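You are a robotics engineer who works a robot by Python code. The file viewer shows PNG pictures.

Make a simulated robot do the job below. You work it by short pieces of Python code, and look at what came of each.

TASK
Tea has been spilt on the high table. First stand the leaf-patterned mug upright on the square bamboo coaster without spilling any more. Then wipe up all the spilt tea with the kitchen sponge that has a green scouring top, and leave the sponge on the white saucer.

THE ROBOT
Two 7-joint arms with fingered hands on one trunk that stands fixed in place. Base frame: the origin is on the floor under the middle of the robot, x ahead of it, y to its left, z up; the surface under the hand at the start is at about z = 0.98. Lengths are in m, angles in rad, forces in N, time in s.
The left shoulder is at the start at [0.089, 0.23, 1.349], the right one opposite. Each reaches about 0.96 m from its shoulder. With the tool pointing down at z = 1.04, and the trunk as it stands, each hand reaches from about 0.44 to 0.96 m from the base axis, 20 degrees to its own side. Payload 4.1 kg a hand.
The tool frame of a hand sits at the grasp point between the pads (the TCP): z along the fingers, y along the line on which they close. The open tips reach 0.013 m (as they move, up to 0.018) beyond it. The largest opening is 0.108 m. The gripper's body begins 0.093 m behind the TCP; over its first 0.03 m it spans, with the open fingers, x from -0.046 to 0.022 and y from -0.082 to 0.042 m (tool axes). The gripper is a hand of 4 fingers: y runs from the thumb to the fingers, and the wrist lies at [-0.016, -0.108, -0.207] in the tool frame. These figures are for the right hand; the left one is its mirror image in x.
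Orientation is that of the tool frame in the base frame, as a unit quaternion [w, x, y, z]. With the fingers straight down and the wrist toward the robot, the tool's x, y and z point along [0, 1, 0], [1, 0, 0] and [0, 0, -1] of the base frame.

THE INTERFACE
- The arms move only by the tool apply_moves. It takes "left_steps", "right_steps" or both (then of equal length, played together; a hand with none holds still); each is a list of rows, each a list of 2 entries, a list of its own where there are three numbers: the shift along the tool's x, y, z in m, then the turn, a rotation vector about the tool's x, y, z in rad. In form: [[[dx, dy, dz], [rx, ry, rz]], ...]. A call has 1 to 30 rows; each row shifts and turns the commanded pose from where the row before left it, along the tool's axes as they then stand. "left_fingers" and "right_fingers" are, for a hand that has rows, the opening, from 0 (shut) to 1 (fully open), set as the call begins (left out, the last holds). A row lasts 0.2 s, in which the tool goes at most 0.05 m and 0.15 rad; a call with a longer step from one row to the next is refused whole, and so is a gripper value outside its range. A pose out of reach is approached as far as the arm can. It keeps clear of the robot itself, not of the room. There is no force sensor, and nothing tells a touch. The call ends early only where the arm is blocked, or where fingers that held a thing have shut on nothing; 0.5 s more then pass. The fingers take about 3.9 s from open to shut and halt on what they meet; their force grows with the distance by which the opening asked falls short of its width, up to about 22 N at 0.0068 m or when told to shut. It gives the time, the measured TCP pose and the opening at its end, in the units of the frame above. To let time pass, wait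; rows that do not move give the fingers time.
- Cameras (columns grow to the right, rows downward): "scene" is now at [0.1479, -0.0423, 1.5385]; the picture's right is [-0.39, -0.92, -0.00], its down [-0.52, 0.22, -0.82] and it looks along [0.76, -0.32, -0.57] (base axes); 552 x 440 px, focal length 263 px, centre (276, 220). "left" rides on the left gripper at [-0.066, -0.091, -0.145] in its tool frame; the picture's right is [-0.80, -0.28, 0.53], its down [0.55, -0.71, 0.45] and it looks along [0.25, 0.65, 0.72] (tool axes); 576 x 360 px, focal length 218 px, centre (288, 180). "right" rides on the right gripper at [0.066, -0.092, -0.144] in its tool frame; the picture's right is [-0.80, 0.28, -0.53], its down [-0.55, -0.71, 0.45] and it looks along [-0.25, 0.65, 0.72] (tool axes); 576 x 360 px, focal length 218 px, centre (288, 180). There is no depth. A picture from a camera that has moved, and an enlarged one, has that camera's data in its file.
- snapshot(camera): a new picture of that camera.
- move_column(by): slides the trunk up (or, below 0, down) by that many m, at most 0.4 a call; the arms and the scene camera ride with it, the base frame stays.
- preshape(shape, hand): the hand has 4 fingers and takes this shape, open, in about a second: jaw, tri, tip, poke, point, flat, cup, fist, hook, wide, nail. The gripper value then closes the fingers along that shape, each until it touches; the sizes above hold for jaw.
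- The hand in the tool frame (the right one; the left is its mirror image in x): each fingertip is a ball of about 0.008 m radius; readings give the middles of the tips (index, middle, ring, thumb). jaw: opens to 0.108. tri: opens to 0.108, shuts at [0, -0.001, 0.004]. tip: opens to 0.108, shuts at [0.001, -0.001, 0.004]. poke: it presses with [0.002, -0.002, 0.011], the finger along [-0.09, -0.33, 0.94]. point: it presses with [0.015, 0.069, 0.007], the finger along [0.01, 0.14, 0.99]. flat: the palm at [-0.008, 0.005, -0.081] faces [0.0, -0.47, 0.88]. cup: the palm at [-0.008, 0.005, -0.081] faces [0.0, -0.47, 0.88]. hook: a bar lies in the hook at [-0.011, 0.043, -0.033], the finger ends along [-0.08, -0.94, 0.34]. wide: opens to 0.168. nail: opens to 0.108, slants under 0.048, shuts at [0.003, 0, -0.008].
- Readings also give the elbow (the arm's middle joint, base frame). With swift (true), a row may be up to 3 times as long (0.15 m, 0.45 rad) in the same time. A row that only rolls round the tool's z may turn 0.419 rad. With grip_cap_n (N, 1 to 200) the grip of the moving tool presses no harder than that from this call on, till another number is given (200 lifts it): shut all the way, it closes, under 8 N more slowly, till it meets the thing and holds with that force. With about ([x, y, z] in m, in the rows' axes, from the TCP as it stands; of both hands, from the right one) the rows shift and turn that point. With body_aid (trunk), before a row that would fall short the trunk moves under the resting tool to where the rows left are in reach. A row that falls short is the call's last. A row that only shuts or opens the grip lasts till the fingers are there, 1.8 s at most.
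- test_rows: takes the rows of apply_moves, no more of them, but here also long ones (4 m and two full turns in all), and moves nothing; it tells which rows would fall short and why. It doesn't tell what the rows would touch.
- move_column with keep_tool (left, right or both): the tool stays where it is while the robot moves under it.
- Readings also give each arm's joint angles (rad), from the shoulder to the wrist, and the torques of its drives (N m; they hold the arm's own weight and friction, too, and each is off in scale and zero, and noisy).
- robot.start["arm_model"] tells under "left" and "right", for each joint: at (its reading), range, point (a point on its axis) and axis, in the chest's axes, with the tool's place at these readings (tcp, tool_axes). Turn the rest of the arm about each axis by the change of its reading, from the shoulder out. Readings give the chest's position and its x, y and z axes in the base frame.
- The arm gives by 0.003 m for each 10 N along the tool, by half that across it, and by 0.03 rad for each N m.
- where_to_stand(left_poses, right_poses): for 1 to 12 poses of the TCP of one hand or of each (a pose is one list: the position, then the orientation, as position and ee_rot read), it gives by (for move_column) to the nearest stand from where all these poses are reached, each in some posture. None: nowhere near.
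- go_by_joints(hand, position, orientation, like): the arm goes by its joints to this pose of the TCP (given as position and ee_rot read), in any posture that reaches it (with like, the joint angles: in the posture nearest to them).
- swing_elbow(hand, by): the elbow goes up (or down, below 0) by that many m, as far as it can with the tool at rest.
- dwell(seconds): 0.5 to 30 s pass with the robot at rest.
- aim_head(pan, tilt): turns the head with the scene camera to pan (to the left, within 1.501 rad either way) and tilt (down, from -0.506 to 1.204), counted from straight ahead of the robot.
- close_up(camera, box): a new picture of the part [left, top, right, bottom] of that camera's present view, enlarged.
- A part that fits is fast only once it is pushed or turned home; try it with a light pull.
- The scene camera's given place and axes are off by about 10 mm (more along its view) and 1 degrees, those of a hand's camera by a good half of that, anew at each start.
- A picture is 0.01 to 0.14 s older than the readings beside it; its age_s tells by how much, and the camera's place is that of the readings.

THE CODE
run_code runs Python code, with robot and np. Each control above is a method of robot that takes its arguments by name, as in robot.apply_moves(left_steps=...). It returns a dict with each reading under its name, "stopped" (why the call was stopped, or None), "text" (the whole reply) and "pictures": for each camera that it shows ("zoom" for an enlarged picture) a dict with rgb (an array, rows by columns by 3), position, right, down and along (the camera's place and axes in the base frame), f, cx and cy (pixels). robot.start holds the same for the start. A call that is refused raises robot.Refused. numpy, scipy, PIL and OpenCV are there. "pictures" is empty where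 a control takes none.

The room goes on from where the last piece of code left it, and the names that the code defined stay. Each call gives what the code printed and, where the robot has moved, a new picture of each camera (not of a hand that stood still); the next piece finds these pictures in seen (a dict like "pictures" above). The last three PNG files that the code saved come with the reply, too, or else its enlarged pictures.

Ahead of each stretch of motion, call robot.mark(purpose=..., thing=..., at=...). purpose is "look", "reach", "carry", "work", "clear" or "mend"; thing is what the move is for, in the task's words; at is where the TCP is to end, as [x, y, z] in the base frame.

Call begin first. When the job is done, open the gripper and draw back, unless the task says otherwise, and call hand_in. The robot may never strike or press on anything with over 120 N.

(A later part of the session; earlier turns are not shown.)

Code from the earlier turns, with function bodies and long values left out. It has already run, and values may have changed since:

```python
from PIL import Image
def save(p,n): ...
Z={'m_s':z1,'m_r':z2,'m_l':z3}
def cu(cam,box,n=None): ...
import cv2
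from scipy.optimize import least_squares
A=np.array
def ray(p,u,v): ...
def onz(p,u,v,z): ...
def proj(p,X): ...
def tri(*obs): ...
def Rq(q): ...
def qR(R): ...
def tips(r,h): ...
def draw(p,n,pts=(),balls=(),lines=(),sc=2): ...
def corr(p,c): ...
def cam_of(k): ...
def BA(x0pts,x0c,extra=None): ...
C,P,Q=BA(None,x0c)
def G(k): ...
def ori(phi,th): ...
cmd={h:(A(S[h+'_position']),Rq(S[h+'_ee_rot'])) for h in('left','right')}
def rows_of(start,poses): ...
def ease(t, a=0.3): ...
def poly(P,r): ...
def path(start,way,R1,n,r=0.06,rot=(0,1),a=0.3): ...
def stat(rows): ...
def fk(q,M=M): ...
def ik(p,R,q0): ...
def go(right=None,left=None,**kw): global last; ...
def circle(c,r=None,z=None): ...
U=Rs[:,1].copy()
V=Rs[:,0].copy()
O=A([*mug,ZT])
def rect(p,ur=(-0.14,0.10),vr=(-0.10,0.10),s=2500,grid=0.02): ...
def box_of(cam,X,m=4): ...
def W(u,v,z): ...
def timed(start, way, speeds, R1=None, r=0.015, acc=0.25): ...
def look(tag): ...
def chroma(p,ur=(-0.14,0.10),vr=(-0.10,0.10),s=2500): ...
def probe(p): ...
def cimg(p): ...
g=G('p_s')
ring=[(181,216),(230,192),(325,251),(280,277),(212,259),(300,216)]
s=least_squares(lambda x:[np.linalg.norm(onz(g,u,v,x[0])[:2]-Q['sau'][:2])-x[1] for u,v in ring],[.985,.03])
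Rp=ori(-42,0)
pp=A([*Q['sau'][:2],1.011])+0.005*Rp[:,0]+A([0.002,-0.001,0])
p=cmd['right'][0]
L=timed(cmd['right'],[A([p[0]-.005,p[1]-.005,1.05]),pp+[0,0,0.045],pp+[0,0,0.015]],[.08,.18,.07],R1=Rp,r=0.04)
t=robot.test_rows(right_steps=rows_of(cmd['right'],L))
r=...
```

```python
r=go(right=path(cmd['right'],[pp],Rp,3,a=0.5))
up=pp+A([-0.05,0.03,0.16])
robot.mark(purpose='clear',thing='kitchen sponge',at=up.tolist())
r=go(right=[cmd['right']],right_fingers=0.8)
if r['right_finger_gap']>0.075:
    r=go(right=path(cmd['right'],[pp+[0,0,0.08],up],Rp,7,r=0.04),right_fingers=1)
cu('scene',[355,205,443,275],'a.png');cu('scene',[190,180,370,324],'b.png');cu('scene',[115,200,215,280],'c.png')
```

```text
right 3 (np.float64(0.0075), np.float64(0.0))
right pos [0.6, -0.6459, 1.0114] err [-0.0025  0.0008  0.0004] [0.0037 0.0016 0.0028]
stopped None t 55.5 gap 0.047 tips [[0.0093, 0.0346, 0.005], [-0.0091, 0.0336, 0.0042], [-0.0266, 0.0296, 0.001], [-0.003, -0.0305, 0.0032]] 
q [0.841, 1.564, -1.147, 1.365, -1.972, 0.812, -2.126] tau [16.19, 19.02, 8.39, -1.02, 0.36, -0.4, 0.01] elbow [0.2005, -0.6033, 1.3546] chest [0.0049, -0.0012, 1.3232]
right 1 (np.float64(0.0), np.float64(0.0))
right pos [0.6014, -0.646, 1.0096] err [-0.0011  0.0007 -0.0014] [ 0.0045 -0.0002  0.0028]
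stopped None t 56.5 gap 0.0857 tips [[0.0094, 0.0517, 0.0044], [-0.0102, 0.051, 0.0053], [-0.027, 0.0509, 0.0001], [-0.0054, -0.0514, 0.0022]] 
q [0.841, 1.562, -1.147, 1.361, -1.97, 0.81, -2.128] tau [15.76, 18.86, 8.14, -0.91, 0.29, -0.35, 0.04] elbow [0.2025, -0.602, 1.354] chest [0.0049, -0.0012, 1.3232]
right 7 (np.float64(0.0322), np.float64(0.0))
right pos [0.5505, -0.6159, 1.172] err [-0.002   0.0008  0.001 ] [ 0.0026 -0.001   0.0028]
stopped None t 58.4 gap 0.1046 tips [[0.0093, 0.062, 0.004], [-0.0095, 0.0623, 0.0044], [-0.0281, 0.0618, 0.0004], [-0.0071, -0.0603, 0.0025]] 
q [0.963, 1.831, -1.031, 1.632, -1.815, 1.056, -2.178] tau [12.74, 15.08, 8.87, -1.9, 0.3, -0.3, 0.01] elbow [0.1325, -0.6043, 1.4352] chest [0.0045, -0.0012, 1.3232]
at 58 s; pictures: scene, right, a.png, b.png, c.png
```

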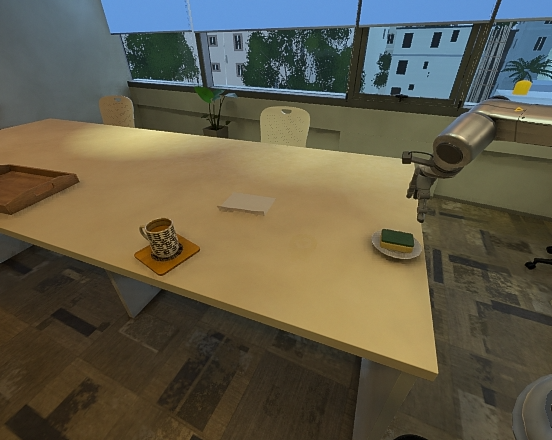

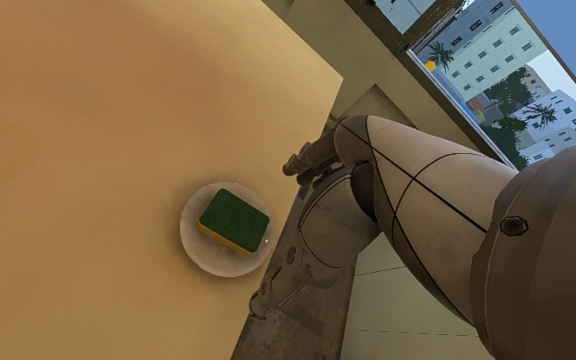

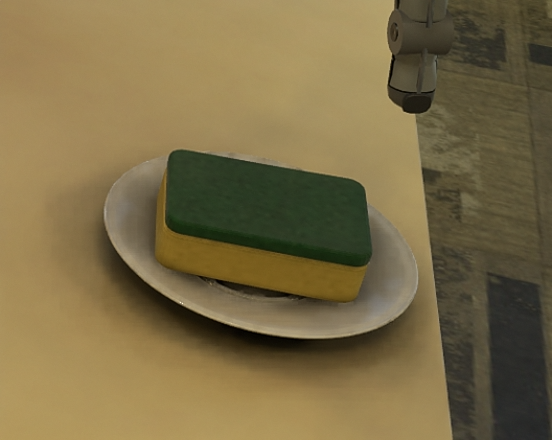

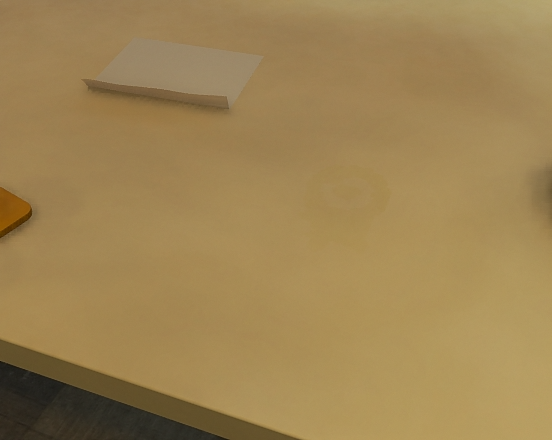

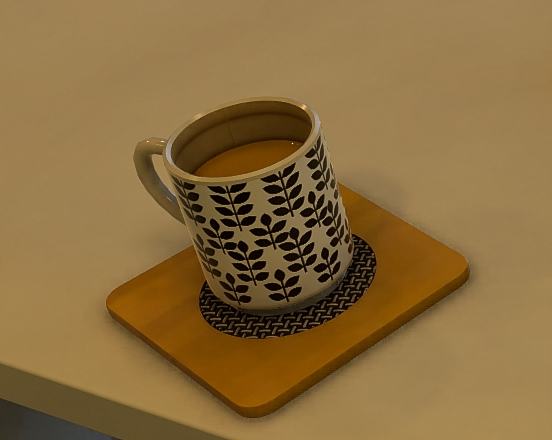

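```python
robot.mark(purpose='look',thing='spilt tea',at=cmd['right'][0].tolist())
robot.dwell(seconds=6)
Z['v_s']=cu('scene',[250,195,360,283],'a.png');print(*probe(G('v_s')))
cu('scene',[0,105,230,289],'b.png');cu('scene',[200,130,440,322],'c.png')
```

```text
[0.5027 0.51   0.5096 0.5037 0.5167 0.5222 0.5103 0.5044] [0.5128 0.519  0.5153 0.5302 0.5275]
at 64 s; pictures: scene, a.png, b.png, c.png
```

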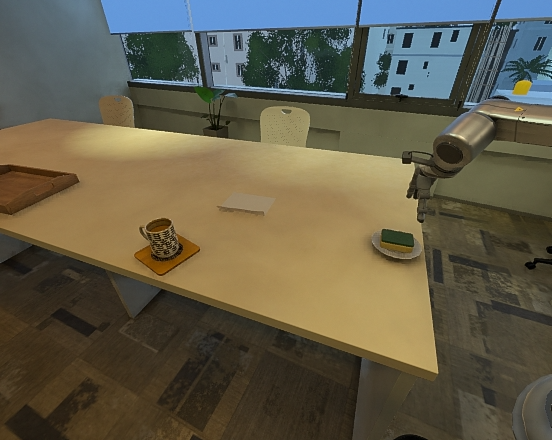

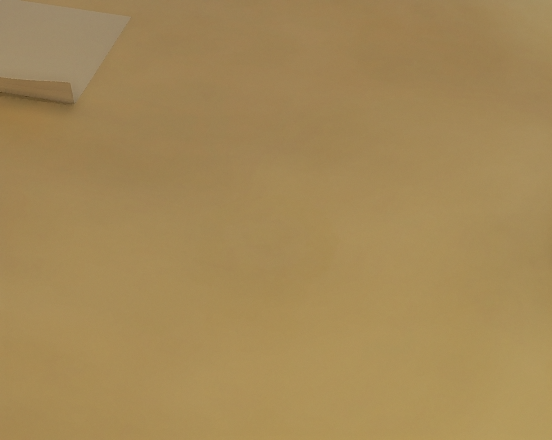

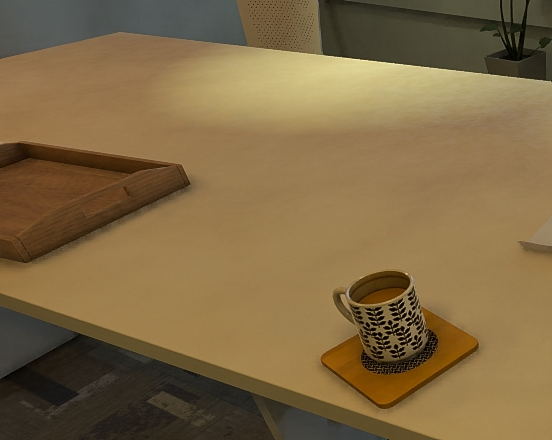

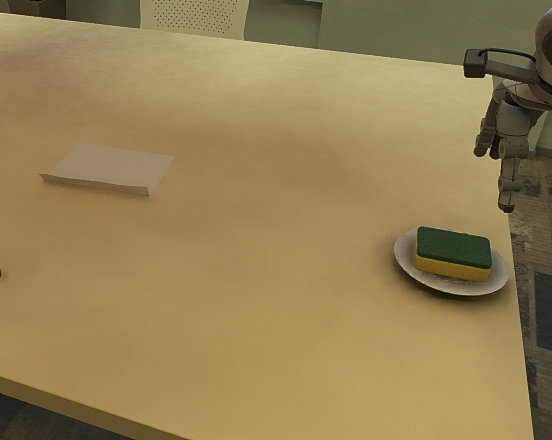

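Request:
hand_in()

```text
Handed in.
```

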